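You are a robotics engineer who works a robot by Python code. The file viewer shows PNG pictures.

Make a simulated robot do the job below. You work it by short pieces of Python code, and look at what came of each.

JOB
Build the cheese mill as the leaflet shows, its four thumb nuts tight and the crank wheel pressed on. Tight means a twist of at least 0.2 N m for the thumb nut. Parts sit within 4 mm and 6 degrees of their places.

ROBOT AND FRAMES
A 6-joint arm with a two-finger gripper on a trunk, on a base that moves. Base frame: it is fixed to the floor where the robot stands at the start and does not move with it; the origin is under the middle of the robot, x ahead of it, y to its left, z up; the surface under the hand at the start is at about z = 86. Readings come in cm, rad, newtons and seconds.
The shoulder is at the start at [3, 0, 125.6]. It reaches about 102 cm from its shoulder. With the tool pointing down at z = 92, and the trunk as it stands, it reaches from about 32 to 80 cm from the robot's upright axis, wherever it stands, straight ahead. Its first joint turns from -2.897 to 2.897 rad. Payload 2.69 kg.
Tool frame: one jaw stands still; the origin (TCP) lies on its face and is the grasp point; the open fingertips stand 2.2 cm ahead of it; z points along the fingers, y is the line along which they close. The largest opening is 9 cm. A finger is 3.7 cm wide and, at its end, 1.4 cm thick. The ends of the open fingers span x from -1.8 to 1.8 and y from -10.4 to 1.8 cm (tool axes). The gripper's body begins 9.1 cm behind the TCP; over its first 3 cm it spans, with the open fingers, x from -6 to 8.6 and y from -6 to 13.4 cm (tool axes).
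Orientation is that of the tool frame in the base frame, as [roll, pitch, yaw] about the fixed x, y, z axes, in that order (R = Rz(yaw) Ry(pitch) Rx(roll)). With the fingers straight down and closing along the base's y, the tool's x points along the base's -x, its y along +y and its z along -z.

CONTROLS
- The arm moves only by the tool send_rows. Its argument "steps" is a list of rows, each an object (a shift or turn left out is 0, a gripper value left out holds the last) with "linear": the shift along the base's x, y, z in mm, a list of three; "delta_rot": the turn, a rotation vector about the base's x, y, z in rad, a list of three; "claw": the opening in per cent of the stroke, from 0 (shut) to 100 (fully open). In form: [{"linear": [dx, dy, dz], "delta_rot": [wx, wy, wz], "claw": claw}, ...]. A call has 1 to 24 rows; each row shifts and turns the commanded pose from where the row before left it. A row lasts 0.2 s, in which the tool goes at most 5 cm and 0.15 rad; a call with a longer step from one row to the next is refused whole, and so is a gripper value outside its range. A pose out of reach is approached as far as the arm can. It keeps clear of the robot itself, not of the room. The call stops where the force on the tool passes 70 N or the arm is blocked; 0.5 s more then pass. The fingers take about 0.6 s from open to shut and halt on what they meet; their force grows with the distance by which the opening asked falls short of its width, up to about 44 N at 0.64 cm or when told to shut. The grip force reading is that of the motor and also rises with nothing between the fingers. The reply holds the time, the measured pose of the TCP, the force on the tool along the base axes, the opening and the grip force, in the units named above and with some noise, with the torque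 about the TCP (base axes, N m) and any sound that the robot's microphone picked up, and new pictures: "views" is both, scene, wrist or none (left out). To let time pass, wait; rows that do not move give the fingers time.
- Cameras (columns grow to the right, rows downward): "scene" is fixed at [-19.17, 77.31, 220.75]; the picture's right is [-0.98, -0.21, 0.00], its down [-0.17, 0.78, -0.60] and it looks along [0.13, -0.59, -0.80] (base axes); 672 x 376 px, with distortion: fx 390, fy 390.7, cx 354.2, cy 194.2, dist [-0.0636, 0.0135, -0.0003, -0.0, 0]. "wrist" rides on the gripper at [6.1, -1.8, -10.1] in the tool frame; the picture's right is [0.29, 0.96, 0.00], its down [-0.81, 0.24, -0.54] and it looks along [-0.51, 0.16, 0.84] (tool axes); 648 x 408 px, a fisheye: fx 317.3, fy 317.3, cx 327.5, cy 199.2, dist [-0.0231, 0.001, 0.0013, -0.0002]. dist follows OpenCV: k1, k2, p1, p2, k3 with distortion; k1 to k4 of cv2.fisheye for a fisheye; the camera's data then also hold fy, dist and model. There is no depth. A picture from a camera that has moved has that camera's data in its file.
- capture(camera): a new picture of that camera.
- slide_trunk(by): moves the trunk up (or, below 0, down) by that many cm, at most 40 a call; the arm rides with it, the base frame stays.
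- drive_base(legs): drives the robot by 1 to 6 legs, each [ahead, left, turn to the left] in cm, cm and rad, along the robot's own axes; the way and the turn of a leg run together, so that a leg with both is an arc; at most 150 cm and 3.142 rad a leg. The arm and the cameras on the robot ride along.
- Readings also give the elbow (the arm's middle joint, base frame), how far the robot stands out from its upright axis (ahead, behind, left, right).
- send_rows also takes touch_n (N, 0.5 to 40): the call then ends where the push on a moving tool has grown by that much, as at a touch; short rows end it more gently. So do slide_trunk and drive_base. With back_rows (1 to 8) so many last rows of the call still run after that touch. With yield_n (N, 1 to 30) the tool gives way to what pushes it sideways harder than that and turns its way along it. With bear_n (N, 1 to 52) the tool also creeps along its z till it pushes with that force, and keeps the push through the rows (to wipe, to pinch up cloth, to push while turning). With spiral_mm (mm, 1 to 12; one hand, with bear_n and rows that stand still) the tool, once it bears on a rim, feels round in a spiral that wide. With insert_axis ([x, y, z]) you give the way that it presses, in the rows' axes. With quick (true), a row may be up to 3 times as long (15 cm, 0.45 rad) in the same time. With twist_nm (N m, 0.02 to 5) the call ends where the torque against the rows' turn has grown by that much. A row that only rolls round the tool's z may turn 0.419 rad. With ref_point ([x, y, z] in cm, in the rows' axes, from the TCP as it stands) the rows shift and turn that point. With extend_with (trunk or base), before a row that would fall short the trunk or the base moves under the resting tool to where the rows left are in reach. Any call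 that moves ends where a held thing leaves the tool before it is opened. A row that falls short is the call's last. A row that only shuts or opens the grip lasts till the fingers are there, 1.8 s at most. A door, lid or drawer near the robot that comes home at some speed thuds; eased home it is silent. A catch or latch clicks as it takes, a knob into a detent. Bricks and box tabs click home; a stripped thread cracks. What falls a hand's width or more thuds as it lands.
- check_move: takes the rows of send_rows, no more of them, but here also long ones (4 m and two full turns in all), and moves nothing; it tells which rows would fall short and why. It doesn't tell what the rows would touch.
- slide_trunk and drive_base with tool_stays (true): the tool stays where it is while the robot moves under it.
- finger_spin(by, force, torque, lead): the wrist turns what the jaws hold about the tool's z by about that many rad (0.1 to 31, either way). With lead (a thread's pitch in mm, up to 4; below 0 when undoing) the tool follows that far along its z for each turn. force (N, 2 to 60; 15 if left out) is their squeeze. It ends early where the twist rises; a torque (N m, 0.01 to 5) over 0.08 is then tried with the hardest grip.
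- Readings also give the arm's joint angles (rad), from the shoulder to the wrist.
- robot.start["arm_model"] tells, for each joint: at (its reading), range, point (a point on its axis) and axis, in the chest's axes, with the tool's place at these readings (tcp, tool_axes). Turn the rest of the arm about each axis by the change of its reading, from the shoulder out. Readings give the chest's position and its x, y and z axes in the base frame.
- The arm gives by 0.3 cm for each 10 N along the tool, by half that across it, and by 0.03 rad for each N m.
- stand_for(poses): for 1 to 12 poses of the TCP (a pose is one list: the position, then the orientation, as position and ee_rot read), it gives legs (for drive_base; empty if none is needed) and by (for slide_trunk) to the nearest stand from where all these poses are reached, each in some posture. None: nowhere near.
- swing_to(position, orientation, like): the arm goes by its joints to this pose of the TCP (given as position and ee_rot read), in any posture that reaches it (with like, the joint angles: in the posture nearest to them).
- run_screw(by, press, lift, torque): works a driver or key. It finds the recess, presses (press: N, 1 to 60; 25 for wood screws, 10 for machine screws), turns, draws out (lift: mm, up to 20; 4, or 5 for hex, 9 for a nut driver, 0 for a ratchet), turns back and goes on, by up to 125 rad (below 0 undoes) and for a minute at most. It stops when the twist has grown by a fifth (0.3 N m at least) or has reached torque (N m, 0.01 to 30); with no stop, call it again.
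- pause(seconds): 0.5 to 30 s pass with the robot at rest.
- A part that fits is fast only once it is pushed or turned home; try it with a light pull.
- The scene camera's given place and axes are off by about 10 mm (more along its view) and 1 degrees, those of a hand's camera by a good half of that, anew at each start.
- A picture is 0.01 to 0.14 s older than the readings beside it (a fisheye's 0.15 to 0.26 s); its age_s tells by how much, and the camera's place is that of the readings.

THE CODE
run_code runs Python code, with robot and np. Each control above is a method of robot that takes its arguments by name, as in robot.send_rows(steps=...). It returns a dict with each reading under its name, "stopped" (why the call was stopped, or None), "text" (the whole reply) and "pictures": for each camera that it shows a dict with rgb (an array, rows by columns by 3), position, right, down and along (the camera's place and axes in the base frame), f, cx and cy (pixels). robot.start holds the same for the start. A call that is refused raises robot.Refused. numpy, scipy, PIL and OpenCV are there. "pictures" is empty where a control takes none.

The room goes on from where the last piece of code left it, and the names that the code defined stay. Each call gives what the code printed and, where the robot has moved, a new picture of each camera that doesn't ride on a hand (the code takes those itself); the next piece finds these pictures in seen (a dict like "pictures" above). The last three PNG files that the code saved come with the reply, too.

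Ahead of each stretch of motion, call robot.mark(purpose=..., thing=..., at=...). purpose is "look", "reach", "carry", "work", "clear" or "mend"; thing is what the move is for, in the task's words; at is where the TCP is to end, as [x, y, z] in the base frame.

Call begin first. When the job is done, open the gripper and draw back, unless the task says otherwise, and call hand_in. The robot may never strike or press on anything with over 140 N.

Request:
begin()

```text
The code runs in /workdir/runs/start0.
time: 0.0
position: [44.13, -29.76, 112.45]
ee_rot: [3.139, -0.002, 3.141]
force: [-0.5, -1.2, 0.4]
ft_torque: [-0.04, 0.0, 0.01]
grip_width: 8.99
finger_force: 0.1
joint angles: [0.627, 0.452, 0.0, 1.913, 0.0, 0.775, -0.627]
elbow: [20.25, -12.35, 160.48]
trunk travel left (down, up): [-32.5, 21.5]
robot x, y, heading: [0.08, 0.04, -0.004]
stands out: [51.4, 27.0, 27.0, 40.4]
chest position: [0.4, -0.09, 125.6]
chest axes: [[1.0, 0.0, -0.0024], [0.0, 1.0, 0.0015], [0.0024, -0.0015, 1.0]]
at 0 s; pictures: scene
```

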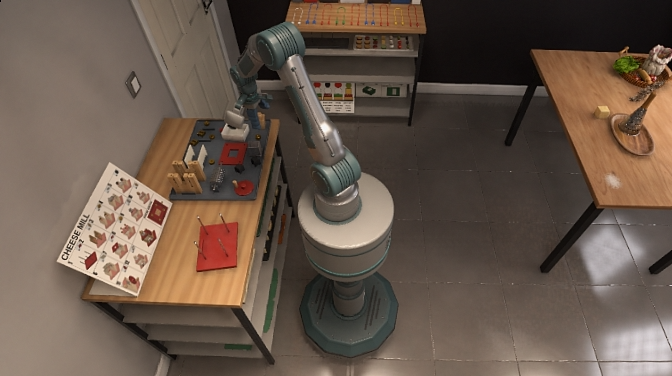

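```python
from PIL import Image
import cv2, json
print(robot.start.keys())
print(robot.start['arm_model'])
s=robot.capture(camera='scene'); w=robot.capture(camera='wrist')
print(s['text']); print(w['text'])
S=s['pictures']['scene']; W=w['pictures']['wrist']
print({k:v for k,v in S.items() if k!='rgb'}); print({k:v for k,v in W.items() if k!='rgb'})
Image.fromarray(S['rgb']).crop((40,90,300,320)).resize((1300,1150),Image.LANCZOS).save('s.png')
Image.fromarray(W['rgb']).resize((1296,816),Image.LANCZOS).save('w.png')
```

```text
dict_keys(['stopped', 'text', 'time', 'position', 'ee_rot', 'force', 'ft_torque', 'grip_width', 'finger_force', 'joint angles', 'elbow', 'trunk travel left (down, up)', 'robot x, y, heading', 'stands out', 'chest position', 'chest axes', 'pictures', 'arm_model'])
{'at': [0.62605, 0.45239, 0.0, 1.91306, 0.00052, 0.7744, -0.6264], 'range': [[-2.86234, 2.86234], [-1.46608, 2.05949], [0.0, 0.0], [0.03491, 2.56563], [-2.86234, 2.86234], [-2.00713, 2.00713], [-3.00197, 3.00197]], 'point': [[2.73, 0.16, -17.24], [2.69, 0.19, 0.07], [6.98, -2.91, 11.03], [19.86, -12.23, 34.89], [28.96, -18.81, 29.14], [43.45, -29.29, 11.02], [43.48, -29.3, 4.02]], 'axis': [[0.0024, -0.0015, -1.0], [0.5859, 0.8104, 0.0002], [0.0, 0.0, 0.0], [0.5859, 0.8104, 0.0002], [0.5694, -0.4115, -0.7117], [0.5862, 0.8102, 0.0006], [0.0039, -0.0021, -1.0]], 'slides': [False, False, False, False, False, False, False], 'tcp': [43.55, -29.34, -12.78], 'tool_axes': [[-1.0, 0.0, -0.0039], [0.0, 1.0, -0.0021], [0.0039, -0.0021, -1.0]]}
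taken
taken
{'position': array([-19.17,  77.31, 220.75]), 'right': array([-0.9782, -0.2074,  0.    ]), 'down': array([-0.1653,  0.7795, -0.6042]), 'along': array([ 0.1253, -0.5911, -0.7968]), 'f': 390.0, 'cx': 354.2, 'cy': 194.2, 'fy': 390.7, 'dist': array([-0.0636,  0.0135, -0.0003, -0.    ,  0.    ]), 'model': 'radial', 'age_s': 0.051}
{'position': array([ 38.01, -31.5 , 122.45]), 'right': array([-0.288 ,  0.9576,  0.0015]), 'down': array([0.8089, 0.2424, 0.5356]), 'along': array([ 0.5125,  0.1555, -0.8444]), 'f': 317.3, 'cx': 327.5, 'cy': 199.2, 'fy': 317.3, 'dist': array([-0.0231,  0.001 ,  0.0013, -0.0002]), 'model': 'fisheye', 'age_s': 0.215}
at 0 s; pictures: s.png, w.png
```

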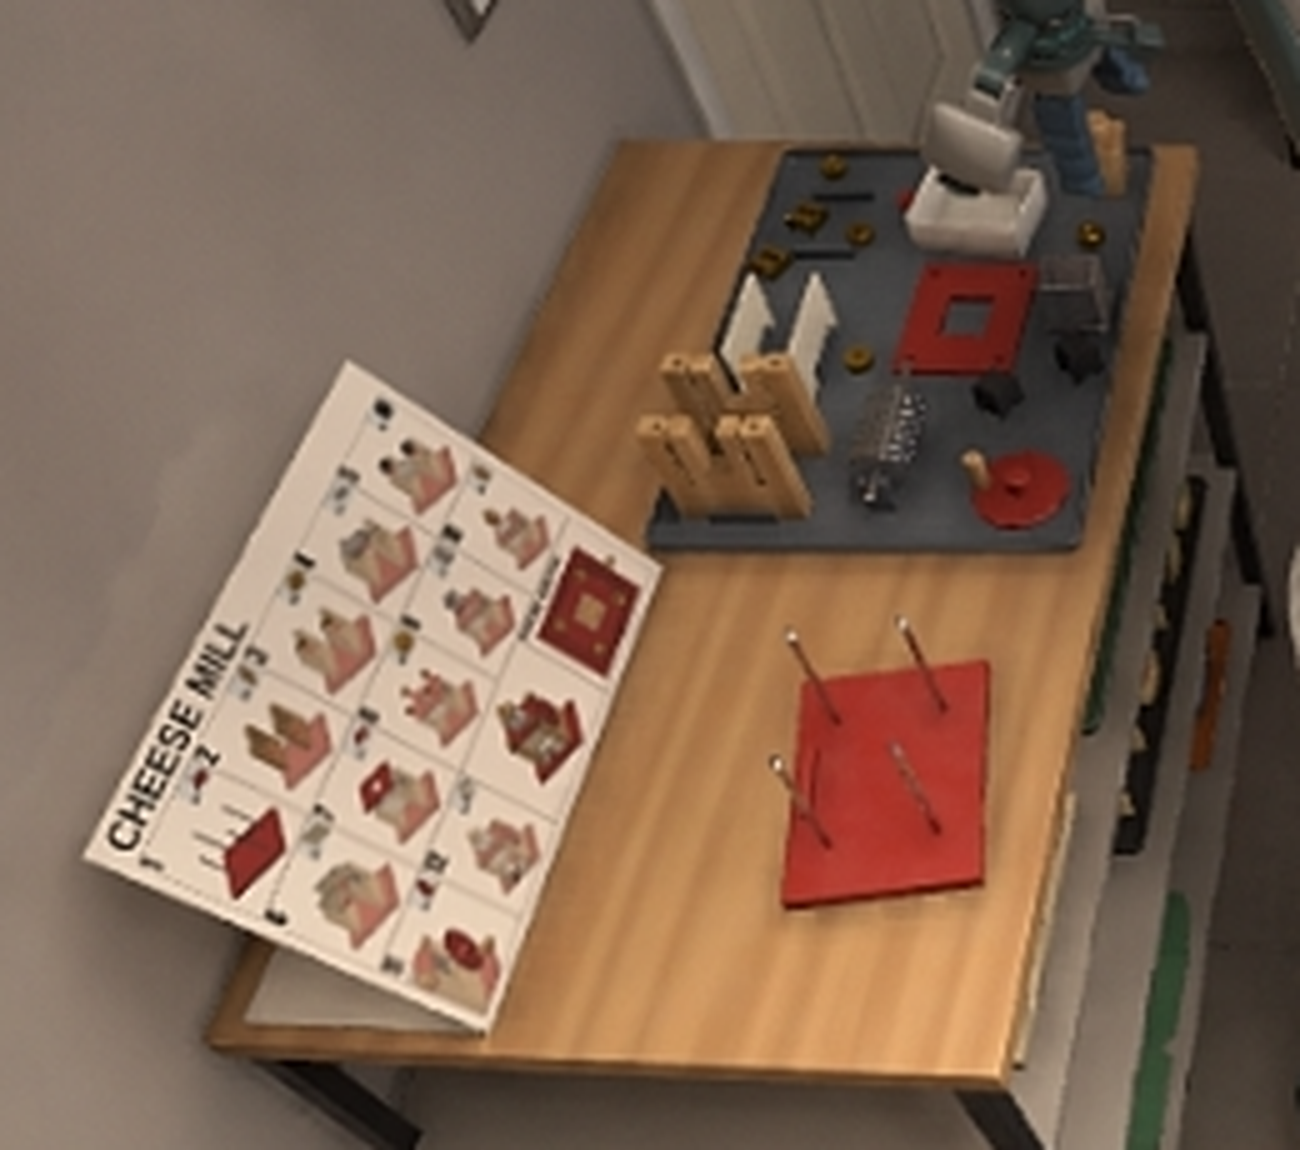

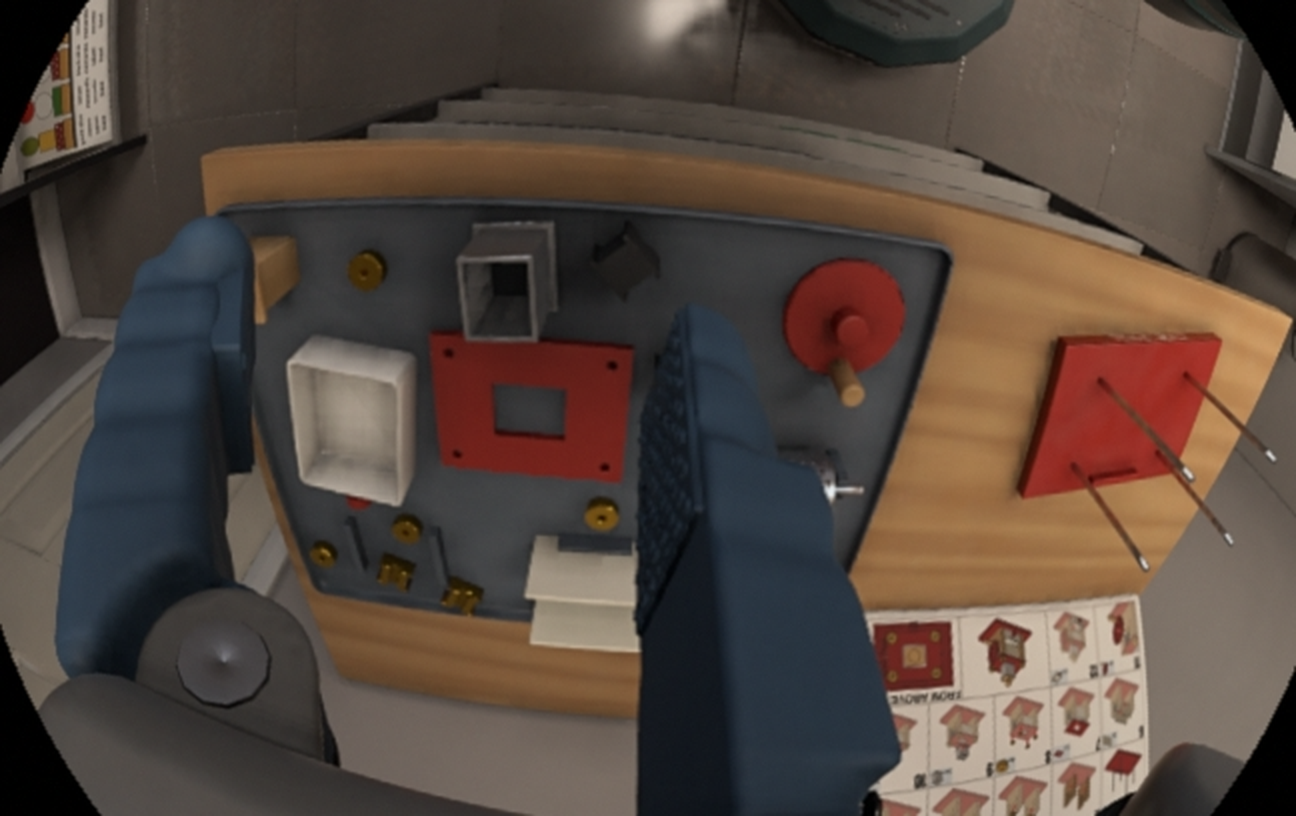

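```python
from scipy.spatial.transform import Rotation as Rot
from scipy.optimize import least_squares
import pickle, os
def camR(P): 
    M=np.array([P['right'],P['down'],P['along']],float)
    U,_,Vt=np.linalg.svd(M); return U@Vt
def proj(P,X):
    X=np.atleast_2d(np.array(X,float)); c=(X-P['position'])@camR(P).T
    d=P['dist']
    if P['model']=='fisheye':
        r=np.hypot(c[:,0],c[:,1]); th=np.arctan2(r,c[:,2])
        td=th*(1+d[0]*th**2+d[1]*th**4+d[2]*th**6+d[3]*th**8)
        k=td/np.maximum(r,1e-9)
        return np.c_[P['cx']+P['f']*c[:,0]*k,P['cy']+P['fy']*c[:,1]*k]
    x=c[:,0]/c[:,2]; y=c[:,1]/c[:,2]; r2=x*x+y*y
    k=1+d[0]*r2+d[1]*r2**2+d[4]*r2**3
    xd=x*k+2*d[2]*x*y+d[3]*(r2+2*x*x); yd=y*k+d[2]*(r2+2*y*y)+2*d[3]*x*y
    return np.c_[P['cx']+P['f']*xd,P['cy']+P['fy']*yd]
def rays(P,uv):
    uv=np.atleast_2d(np.array(uv,float)); d=P['dist']
    x=(uv[:,0]-P['cx'])/P['f']; y=(uv[:,1]-P['cy'])/P['fy']
    if P['model']=='fisheye':
        td=np.hypot(x,y); th=td.copy()
        for _ in range(20): th=td/(1+d[0]*th**2+d[1]*th**4+d[2]*th**6+d[3]*th**8)
        k=np.sin(th)/np.maximum(td,1e-9); c=np.c_[x*k,y*k,np.cos(th)]
    else:
        K=np.array([[P['f'],0,P['cx']],[0,P['fy'],P['cy']],[0,0,1]])
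        p=cv2.undistortPoints(uv.reshape(-1,1,2),K,np.array(d)).reshape(-1,2)
        c=np.c_[p,np.ones(len(p))]; c/=np.linalg.norm(c,axis=1)[:,None]
    return c@camR(P)
def onz(P,uv,z):
    r=rays(P,uv); t=(z-P['position'][2])/r[:,2]
    return P['position']+r*t[:,None]
def tri(obs):
    A=np.zeros((3,3)); b=np.zeros(3)
    for P,uv in obs:
        r=rays(P,uv)[0]; M=np.eye(3)-np.outer(r,r); A+=M; b+=M@P['position']
    X=np.linalg.solve(A,b)
    return X,[np.round(proj(P,X)[0]-uv,1) for P,uv in obs]
def cap(cam='wrist',n=6):
    ims=[];P=None
    for i in range(n):
        P=robot.capture(camera=cam)['pictures'][cam]; ims.append(P['rgb'].astype(np.float32))
    P=dict(P); P['rgb']=np.mean(ims,0).round().astype(np.uint8); return P
np.set_printoptions(precision=2,suppress=True,linewidth=150)
S0=cap('scene',10); W0=cap('wrist',10)
def sp(x,y): return (40+x/5-0.5,90+y/5-0.5)
def wp(x,y): return (x/2-0.5,y/2-0.5)
for n,a,b in [('base c1',(985,660),(1060,338)),('base c2',(982,882),(1220,338)),('base c3',(803,682),(1020,495)),('rod',(902,622),(1187,472)),('rod',(791,635),(1143,565)),('rod',(776,762),(1228,540)),('leaf bl',(487,1032),(1138,595)),('nut',(1090,234),(366,270)),('nut',(858,358),(602,513)),('nut',(833,166),(322,553))]:
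    print(n,tri([(S0,sp(*a)),(W0,wp(*b))]))
print(onz(S0,[sp(487,1032),sp(662,568)],86))
for z in (100,105,110,115): print(z,onz(S0,[sp(85,855),sp(347,362)],z))
Image.fromarray(S0['rgb']).crop((50,155,180,300)).resize((1300,1450),Image.LANCZOS).rotate(-60,expand=True,resample=Image.BICUBIC).save('s.png')
```

```text
base c1 (array([46.15,  1.86, 86.93]), [array([0.4, 0.1]), array([-0.1,  1. ])])
base c2 (array([39.08, 20.78, 86.77]), [array([-0.4, -0.1]), array([ 0.1, -0.9])])
base c3 (array([59.83,  7.31, 87.34]), [array([0.3, 0.2]), array([-0.2,  0.9])])
rod (array([47.4 ,  7.24, 99.76]), [array([0.3, 0.1]), array([-0.2,  1. ])])
rod (array([55.19, 10.23, 99.95]), [array([0.1, 0.1]), array([-0.1,  0.4])])
rod (array([51.47, 20.57, 99.8 ]), [array([0.2, 0.1]), array([-0.1,  0.5])])
leaf bl (array([70.37, 40.16, 86.32]), [array([0.4, 0.2]), array([-0.2,  0.6])])
nut (array([ 54.13, -44.5 ,  89.43]), [array([-0.3, -0.1]), array([ 0.2, -1.1])])
nut (array([ 70.  , -26.11,  87.86]), [array([0.4, 0.4]), array([-0.6,  1.4])])
nut (array([ 83.4 , -49.23,  88.04]), [array([0.3, 0.7]), array([-1.4,  1.5])])
[[70.76 40.04 86.  ]
 [78.06 -1.59 86.  ]]
100 [[ 97.24  38.62 100.  ]
 [105.51  -7.43 100.  ]]
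105 [[ 92.42  40.22 105.  ]
 [100.35  -3.92 105.  ]]
110 [[ 87.6   41.83 110.  ]
 [ 95.19  -0.41 110.  ]]
115 [[ 82.78  43.43 115.  ]
 [ 90.02   3.1  115.  ]]
at 0 s; pictures: s.png
```

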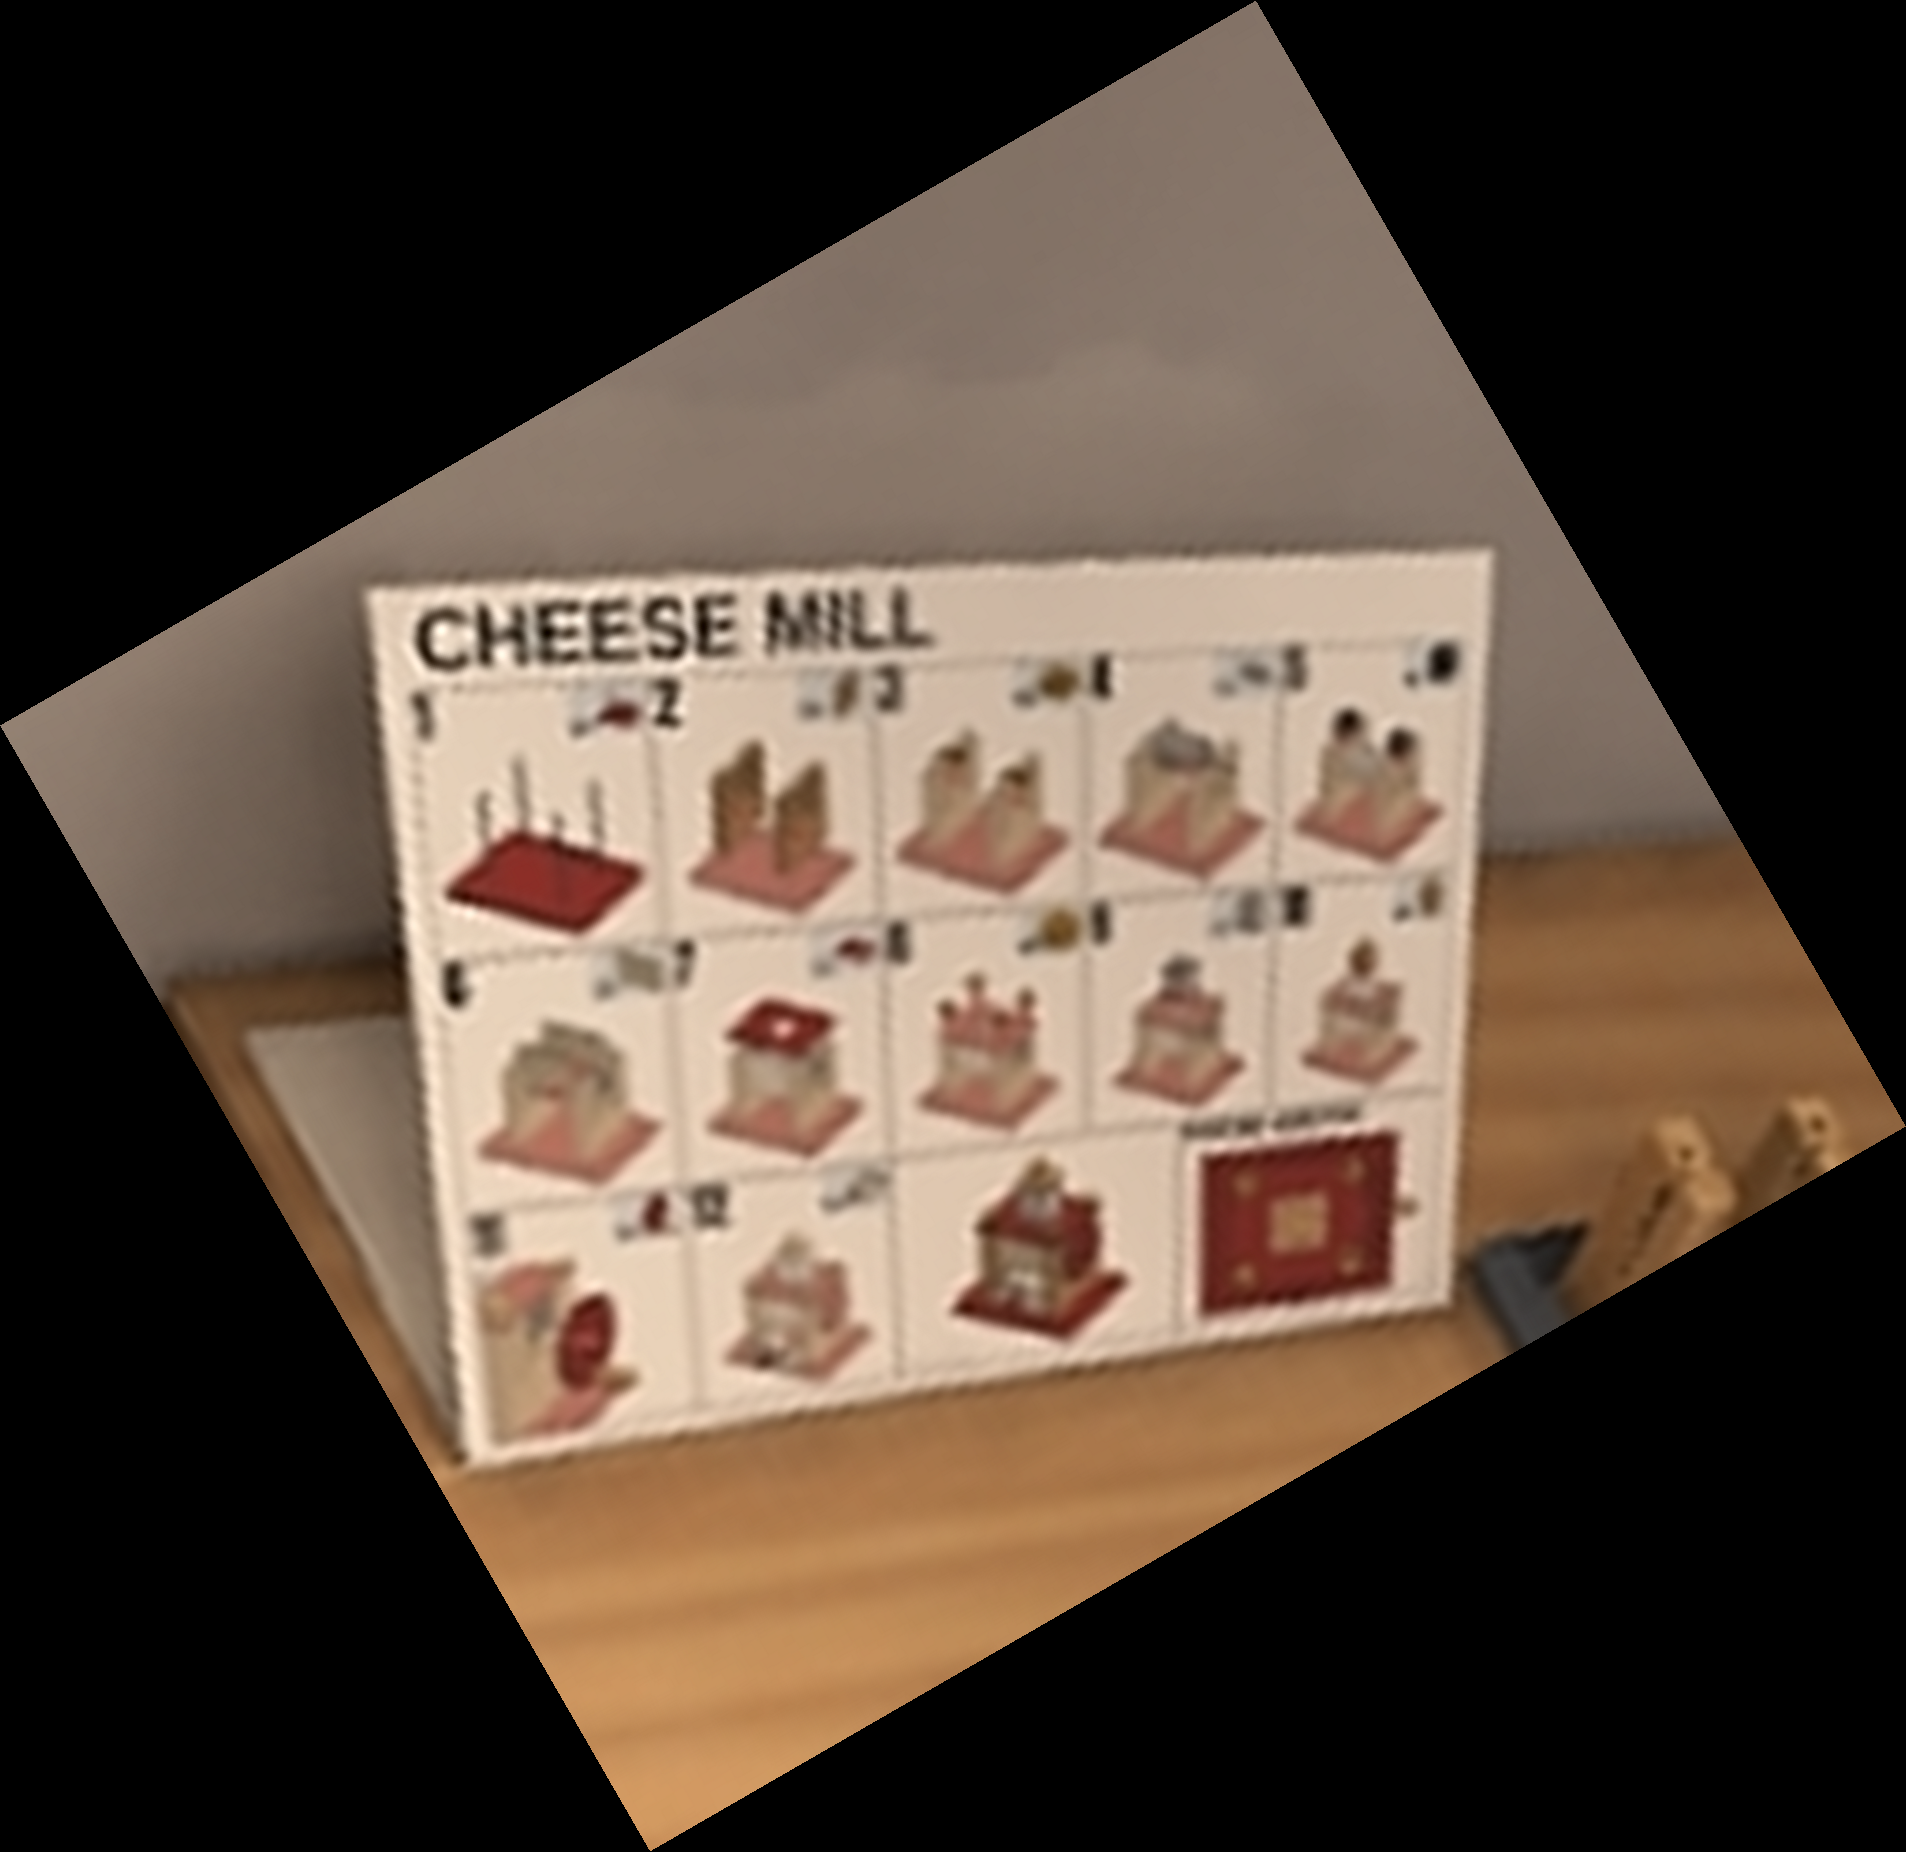

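```python
def zoom(P,box,k,name,pts=None,lines=None,gain=1.0,gamma=1.0,grid=0):
    x0,y0,x1,y1=[int(v) for v in box]
    im=P['rgb'].astype(np.float32)
    im=np.clip(255*(im*gain/255)**gamma,0,255).astype(np.uint8)
    a=np.array(Image.fromarray(im).crop((x0,y0,x1,y1)).resize(((x1-x0)*k,(y1-y0)*k),Image.BICUBIC))
    def f(u): return (int(round(((u[0]+0.5-x0)*k-0.5)*16)),int(round(((u[1]+0.5-y0)*k-0.5)*16)))
    if lines is not None:
        for L in lines:
            col=(0,255,0)
            if isinstance(L,tuple): L,col=L
            L=np.array(L,float); Q=[]
            for i in range(len(L)-1): Q+=list(np.linspace(L[i],L[i+1],6))
            uv=proj(P,Q); cv2.polylines(a,[np.array([f(u) for u in uv],np.int32)],False,col,1,cv2.LINE_AA,4)
    if pts is not None:
        for u in proj(P,pts): cv2.circle(a,f(u),3*16,(0,255,255),1,cv2.LINE_AA,4)
    if name: Image.fromarray(a).save(name)
    return a
def Rof(r): return Rot.from_euler('xyz',r['ee_rot']).as_matrix()
def boxl(lo,hi,R=np.eye(3),t=np.zeros(3)):
    c=np.array([[x,y,z] for x in (lo[0],hi[0]) for y in (lo[1],hi[1]) for z in (lo[2],hi[2])])@np.array(R).T+t
    return [c[[0,2,6,4,0]],c[[1,3,7,5,1]],c[[0,1]],c[[2,3]],c[[4,5]],c[[6,7]]]
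st=robot.start; R0=Rof(st); p0=np.array(st['position'])
a=zoom(S0,(205,30,305,150),9,None,gamma=0.7)
b=zoom(S0,(205,30,305,150),9,None,lines=boxl([-1.8,-10.4,0],[1.8,1.8,2.2],R0,p0)+boxl([-6,-6,-12.1],[8.6,13.4,-9.1],R0,p0),pts=[W0['position'],p0],gamma=0.7)
Image.fromarray(np.hstack([a,b])).save('a.png')
zoom(S0,(160,110,275,205),12,'b.png',gamma=0.8)
zoom(W0,(100,90,500,340),4,'c.png',gamma=0.75);
```

```text
at 0 s; pictures: a.png, b.png, c.png
```

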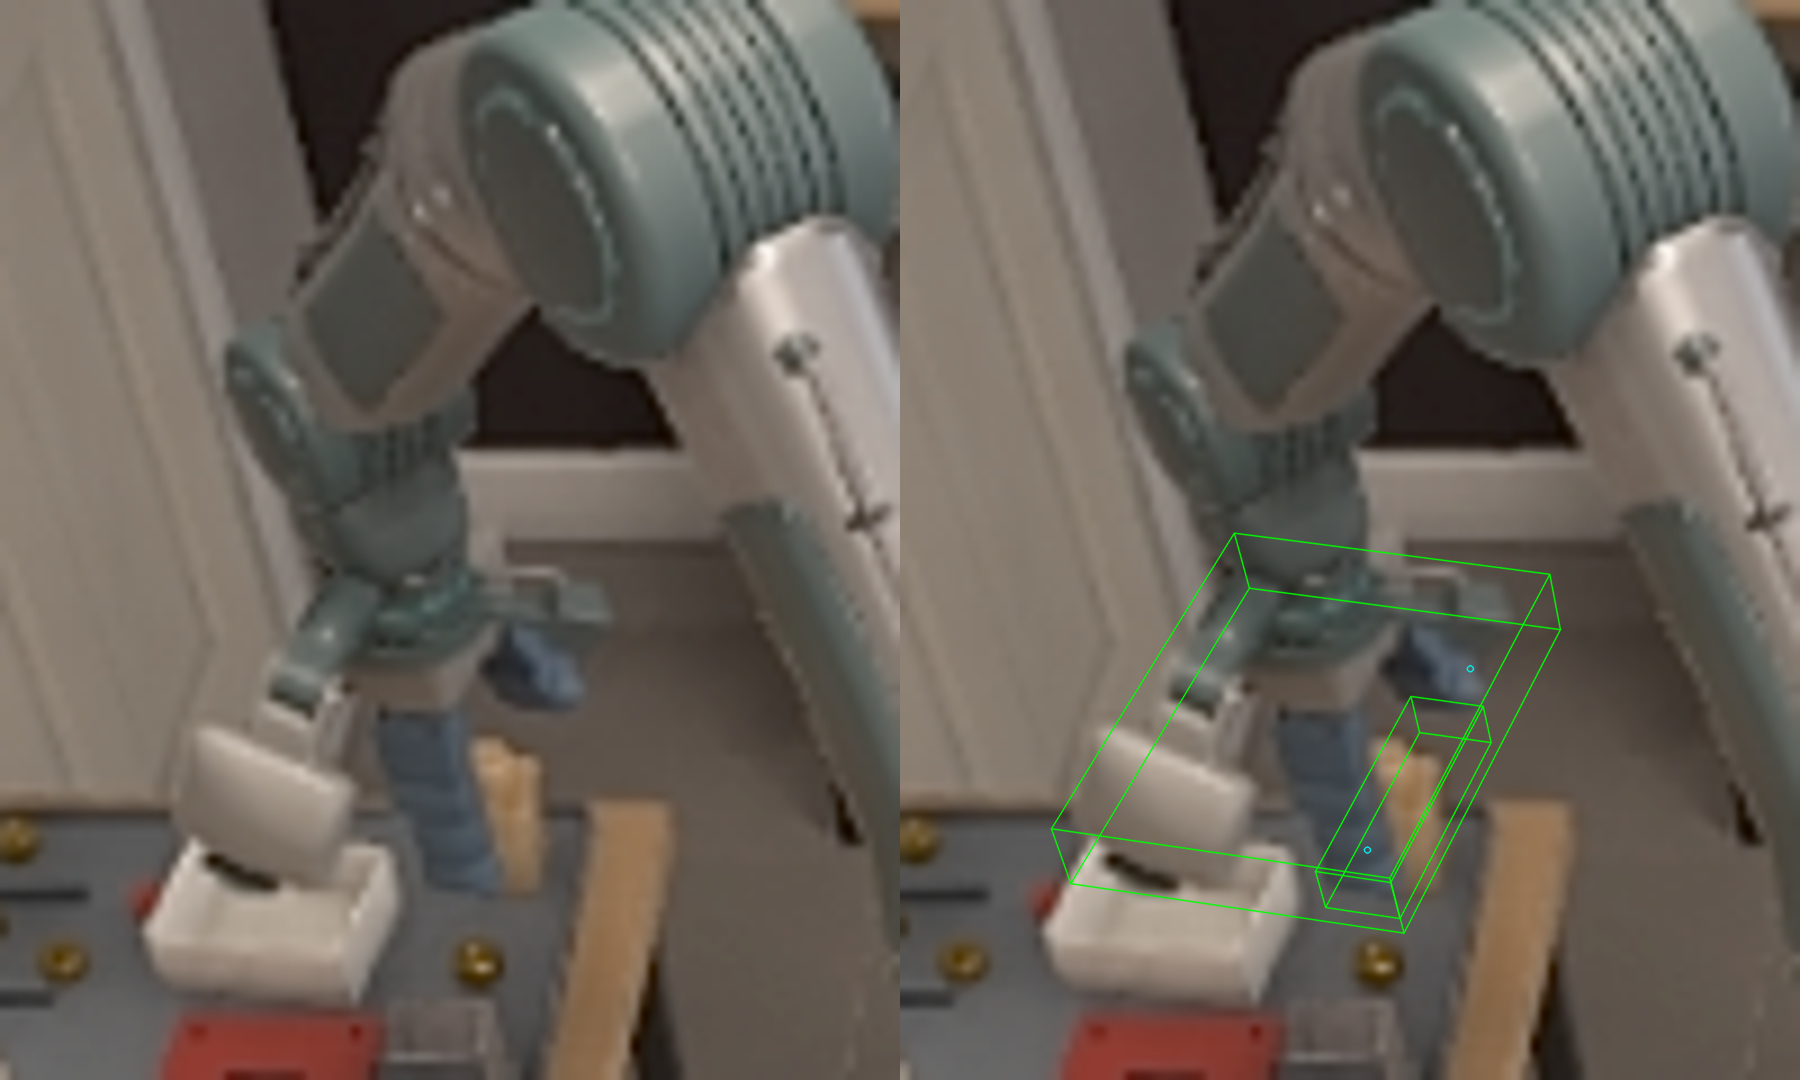

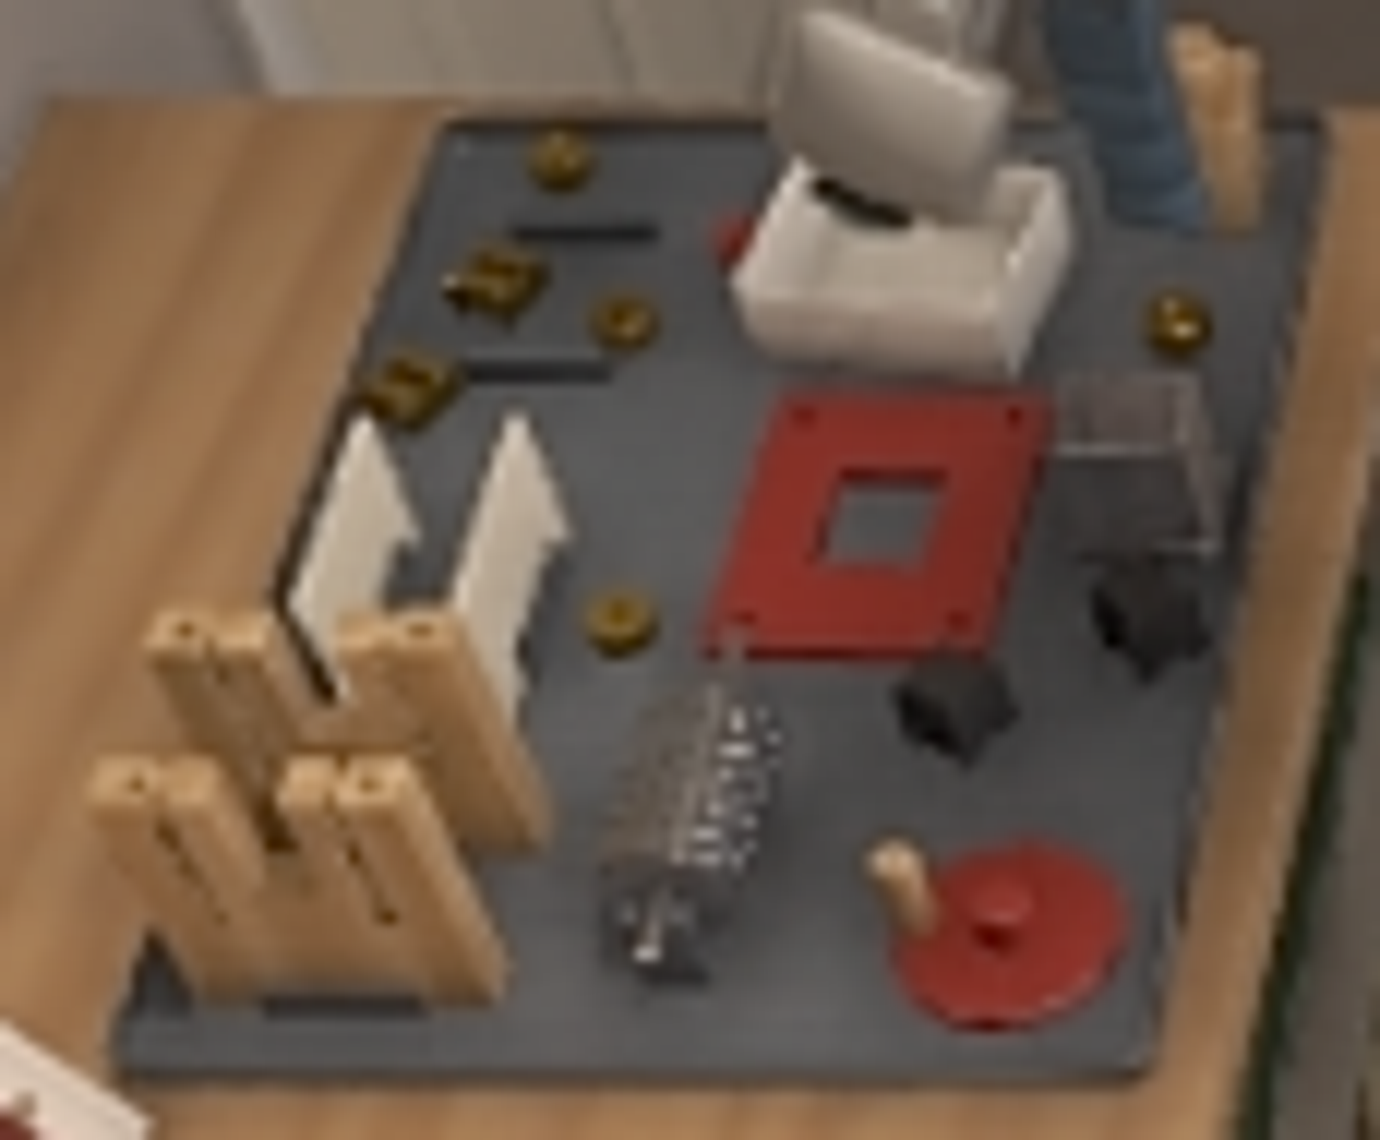

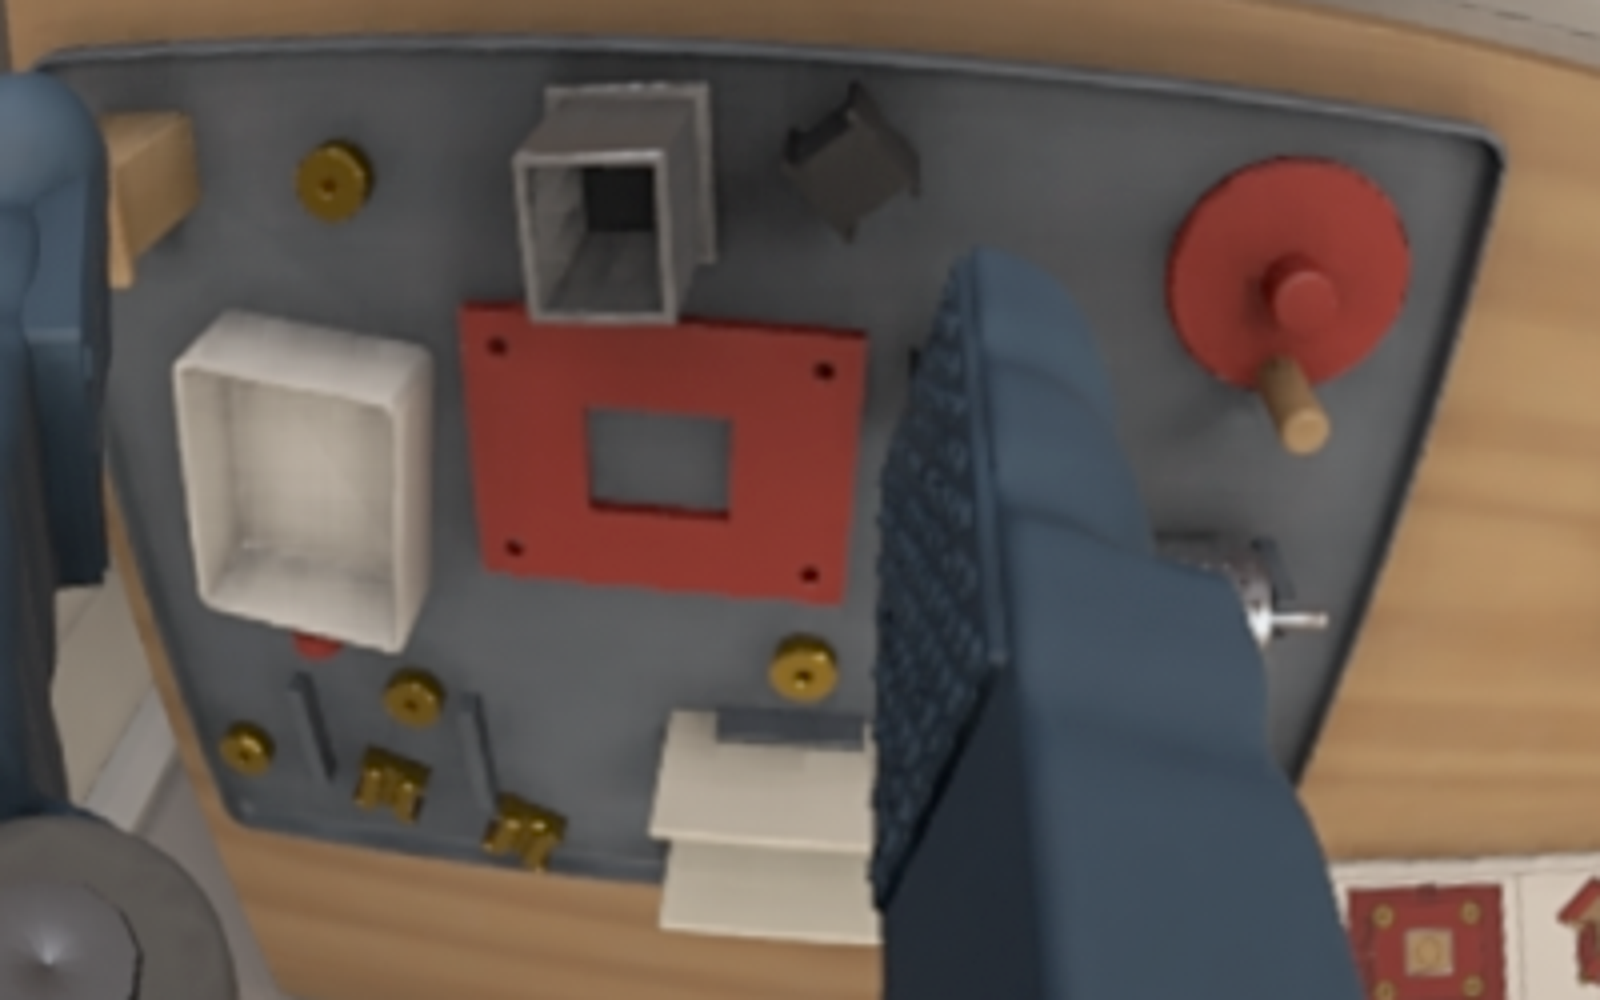

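```python
from scipy.spatial.transform import Slerp
LOG=[]; PICS={}
cur={'p':p0.copy(),'R':R0.copy(),'claw':100.0,'last':robot.start}
def Rz(a): return Rot.from_rotvec([0,0,a]).as_matrix()
def Rv(v): return Rot.from_rotvec(v).as_matrix()
RD=np.diag([-1.,1,-1])
def down(deg): return Rz(np.radians(deg))@RD   # tool y at azimuth 90+deg
def plan(way,v=4.0,w=0.13,p=None,R=None,claw=None,blend=3.0,ease=True):
    """way: list of (pos,R or None,claw or None). smooth path -> rows"""
    p=cur['p'] if p is None else p; R=cur['R'] if R is None else R; c=cur['claw'] if claw is None else claw
    P=[np.array(p,float)];Rs=[R];C=[c]
    for q in way:
        q=list(q)+[None]*(3-len(q))
        P.append(P[-1] if q[0] is None else np.array(q[0],float)); Rs.append(Rs[-1] if q[1] is None else q[1]); C.append(C[-1] if q[2] is None else q[2])
    T=[0]
    for i in range(1,len(P)):
        a=np.linalg.norm(Rot.from_matrix(Rs[i]@Rs[i-1].T).as_rotvec())
        T.append(T[-1]+max(np.linalg.norm(P[i]-P[i-1])/v,a/w,1e-3))
    T=np.array(T); tot=T[-1]
    if ease and tot>1.5:
        n=int(np.ceil(tot+1.0)); wt=np.ones(n); wt[0]=0.55; wt[-1]=0.45
    else:
        n=max(1,int(np.ceil(tot))); wt=np.ones(n)
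    ts=np.r_[0,np.cumsum(wt)]/wt.sum()*tot; ts[-1]=tot
    sl=Slerp(T,Rot.from_matrix(np.array(Rs))); P=np.array(P)
    pp=np.c_[[np.interp(ts,T,P[:,k]) for k in range(3)]].T; rr=sl(np.clip(ts,0,tot)); cc=np.interp(ts,T,C)
    rows=[]
    for i in range(1,n+1):
        r={'linear':[float(x) for x in (pp[i]-pp[i-1])*10],'delta_rot':[float(x) for x in (rr[i]*rr[i-1].inv()).as_rotvec()]}
        if abs(cc[i]-cc[i-1])>1e-6: r['claw']=float(cc[i])
        rows.append(r)
    return rows,P[-1],Rs[-1],C[-1]
def upd(r,show=True):
    cur['last']=r; cur['p']=np.array(r['position'],float); cur['R']=Rof(r); LOG.append({k:v for k,v in r.items() if k!='pictures'})
    if show: print('t',r['time'],'p',r['position'],'rot',r['ee_rot'],'F',r['force'],'T',r['ft_torque'],'w',r['grip_width'],'ff',r['finger_force'],'stop',r['stopped'])
    ex=[l for l in r['text'].split('\n') if l.split(':')[0] not in ('time','position','ee_rot','force','ft_torque','grip_width','finger_force','joint angles','elbow','trunk travel left (down, up)','robot x, y, heading','stands out','chest position','chest axes')]
    if ex and show: print('   ',' | '.join(ex))
    return r
def go(way,v=4.0,w=0.13,ease=True,**kw):
    rows,pe,Re,ce=plan(way,v,w,ease=ease)
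    for i in range(0,len(rows),24):
        r=robot.send_rows(steps=rows[i:i+24],**kw); upd(r)
        if r['stopped']: break
    cur['claw']=ce; cur['aim']=(pe,Re)
    print('    err',np.round(cur['p']-pe,2),np.round(np.degrees(Rot.from_matrix(cur['R']@Re.T).as_rotvec()),2),'q',r['joint angles'])
    return r
def chk(way,**kw):
    p=cur['p'];R=cur['R'];rows=[]
    for q in way:
        pn=p if q[0] is None else np.array(q[0],float); Rn=R if (len(q)<2 or q[1] is None) else q[1]
        rows.append({'linear':[float(x) for x in (pn-p)*10],'delta_rot':[float(x) for x in Rot.from_matrix(Rn@R.T).as_rotvec()]}); p,R=pn,Rn
    r=robot.check_move(steps=rows); print(r['text']); return r
Rct=camR(W0)@R0   # camera rows in tool axes
tct=R0.T@(W0['position']-p0)
print(Rct,tct)
def snap(name,n=8):
    P=cap('wrist',n); P['tp']=cur['p'].copy(); P['tR']=cur['R'].copy(); P['gw']=cur['last']['grip_width']; PICS[name]=P; return P
W0['tp']=p0;W0['tR']=R0;W0['gw']=9;PICS['w0']=W0
Ln=np.array([-0.853,-0.152,0.5]); Ll=np.array([-0.175,0.985,0]); Lu=np.cross(Ll,Ln); Lu*=np.sign(Lu[2]); Lc=np.array([82,20.5,99.])
print(Lu)
def leafpose(s,t,d):
    Rc=np.array([Ll,Lu,-Ln]); Rc=Rc@Rv(Ll*np.radians(6)).T ; Rc=Rc@Rv(Lu*np.radians(0)).T
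    U,_,Vt=np.linalg.svd(Rc); Rc=U@Vt
    Rt=Rc.T@Rct; c=Lc+Ll*s+Lu*t+Ln*d
    return c-Rt@tct,Rt,c,Rc
for s in (17,5,-8):
    pt,Rt,c,Rc=leafpose(s,0,19); print(pt,c,Rc[2],Rt[:,2],Rot.from_matrix(Rt).as_euler('xyz'))
chk([((55,-5,116),down(0)),leafpose(17,0,19)[:2],leafpose(-8,0,19)[:2]]);
```

```text
[[ 0.29  0.96  0.  ]
 [-0.81  0.24 -0.54]
 [-0.51  0.15  0.84]] [ 6.14 -1.72 -9.99]
[0.49 0.09 0.87]
[ 72.29  35.93 101.55] [ 62.82  34.36 108.5 ] [ 0.8   0.14 -0.59] [ 0.36  0.07 -0.93] [3.03 0.36 3.  ]
[ 74.39  24.11 101.55] [ 64.92  22.54 108.5 ] [ 0.8   0.14 -0.59] [ 0.36  0.07 -0.93] [3.03 0.36 3.  ]
[ 76.66  11.3  101.55] [ 67.19   9.73 108.5 ] [ 0.8   0.14 -0.59] [ 0.36  0.07 -0.93] [3.03 0.36 3.  ]
every row is in reach
at 0 s; pictures: scene
```

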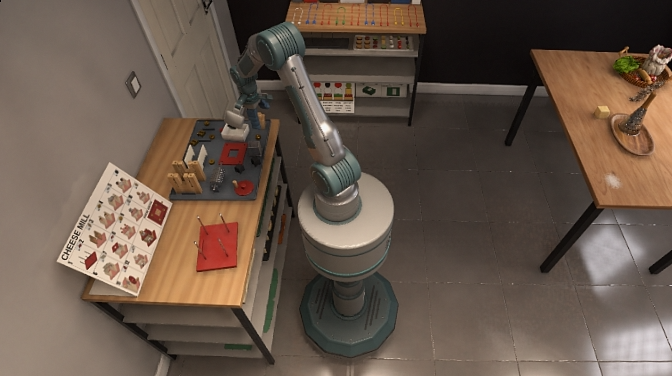

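```python
def leafpose(s,t,d):
    Rc=np.array([Ll,Lu,-Ln]); Rc=Rc@Rv(-Ll*np.radians(6)).T
    U,_,Vt=np.linalg.svd(Rc); Rc=U@Vt
    Rt=Rc.T@Rct; c=Lc+Ll*s+Lu*t+Ln*d
    return c-Rt@tct,Rt,c,Rc
pt,Rt,c,Rc=leafpose(16,0,19); print(pt,c,Rc[2],Rt[:,2])
robot.mark(purpose='look',thing='leaflet',at=[float(x) for x in pt])
go([((57,-3,111),down(0))])
P=snap('w1'); print(cur['R'].T@(P['position']-cur['p']))
zoom(P,(0,0,648,408),2,'a.png',gamma=0.8);
```

```text
[ 73.68  35.16 103.7 ] [ 62.99  33.37 108.5 ] [ 0.9   0.16 -0.41] [ 0.54  0.1  -0.83]
t 2.9 p [56.71, -2.8, 110.95] rot [-3.138, 0.002, 3.14] F [0.0, 0.0, -1.8] T [0.02, 0.01, 0.01] w 8.99 ff 0.1 stop None
    joints allow a turn about the tool's z of: [2.967, -2.967]
    err [-0.29  0.2  -0.05] [-0.21 -0.11 -0.09] q [0.052, 0.532, 0.0, 1.819, -0.003, 0.787, -0.047]
[  6.    -1.84 -10.02]
at 3 s; pictures: scene, a.png
```

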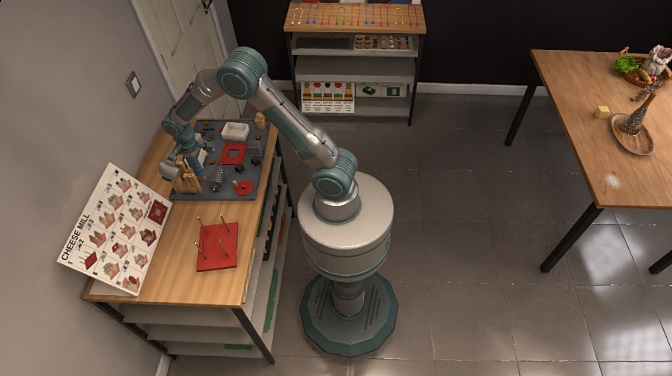

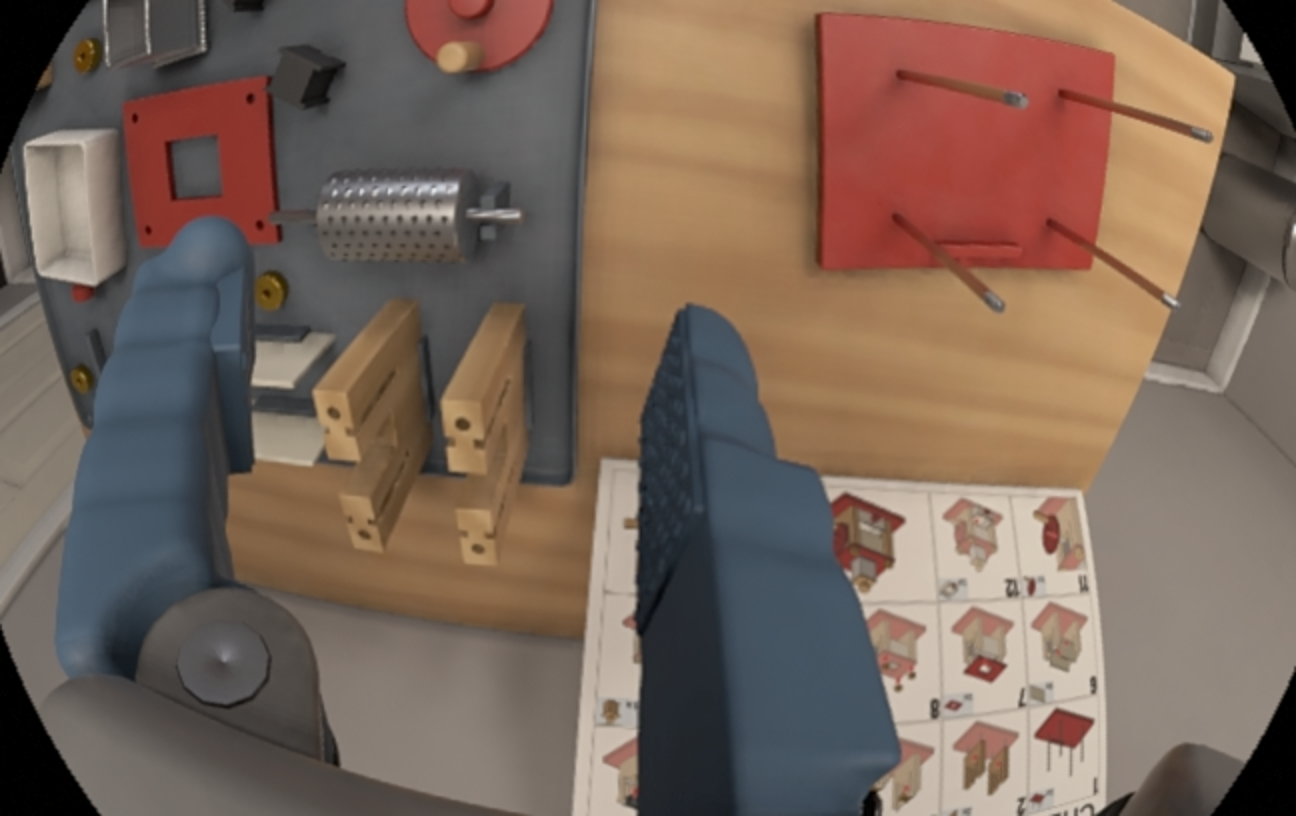

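```python
np.set_printoptions(precision=4,suppress=True,linewidth=150)
for i in range(5):
    r=robot.capture(camera='wrist'); P=r['pictures']['wrist']; print(P['position'],P['right'],P['down'],P['along'])
print(r.keys())
print(cur['last']['text'])
np.set_printoptions(precision=2,suppress=True,linewidth=150)
zoom(PICS['w1'],(120,70,310,300),6,'a.png',gamma=0.8);
zoom(PICS['w1'],(390,0,630,170),6,'b.png',gamma=0.8);
```

```text
[ 50.69  -4.59 120.96] [-0.2858  0.9583 -0.0038] [0.8079 0.2431 0.5368] [ 0.5153  0.1504 -0.8437]
[ 50.69  -4.59 120.96] [-0.2858  0.9583 -0.0038] [0.8079 0.2431 0.5368] [ 0.5153  0.1504 -0.8437]
[ 50.69  -4.59 120.96] [-0.2858  0.9583 -0.0038] [0.8079 0.2431 0.5368] [ 0.5153  0.1504 -0.8437]
[ 50.69  -4.59 120.96] [-0.2858  0.9583 -0.0038] [0.8079 0.2431 0.5368] [ 0.5153  0.1504 -0.8437]
[ 50.69  -4.59 120.96] [-0.2858  0.9583 -0.0038] [0.8079 0.2431 0.5368] [ 0.5153  0.1504 -0.8437]
dict_keys(['stopped', 'text', 'taken', 'pictures'])
time: 2.9
position: [56.71, -2.8, 110.95]
ee_rot: [-3.138, 0.002, 3.14]
force: [0.0, 0.0, -1.8]
ft_torque: [0.02, 0.01, 0.01]
grip_width: 8.99
finger_force: 0.1
joint angles: [0.052, 0.532, 0.0, 1.819, -0.003, 0.787, -0.047]
elbow: [26.73, -1.49, 158.56]
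joints allow a turn about the tool's z of: [2.967, -2.967]
trunk travel left (down, up): [-32.5, 21.5]
robot x, y, heading: [0.08, 0.04, -0.004]
stands out: [64.1, 27.0, 27.0, 27.0]
chest position: [0.38, -0.1, 125.57]
chest axes: [[1.0, 0.0001, -0.0031], [-0.0001, 1.0, 0.0001], [0.0031, -0.0001, 1.0]]
at 3 s; pictures: a.png, b.png
```

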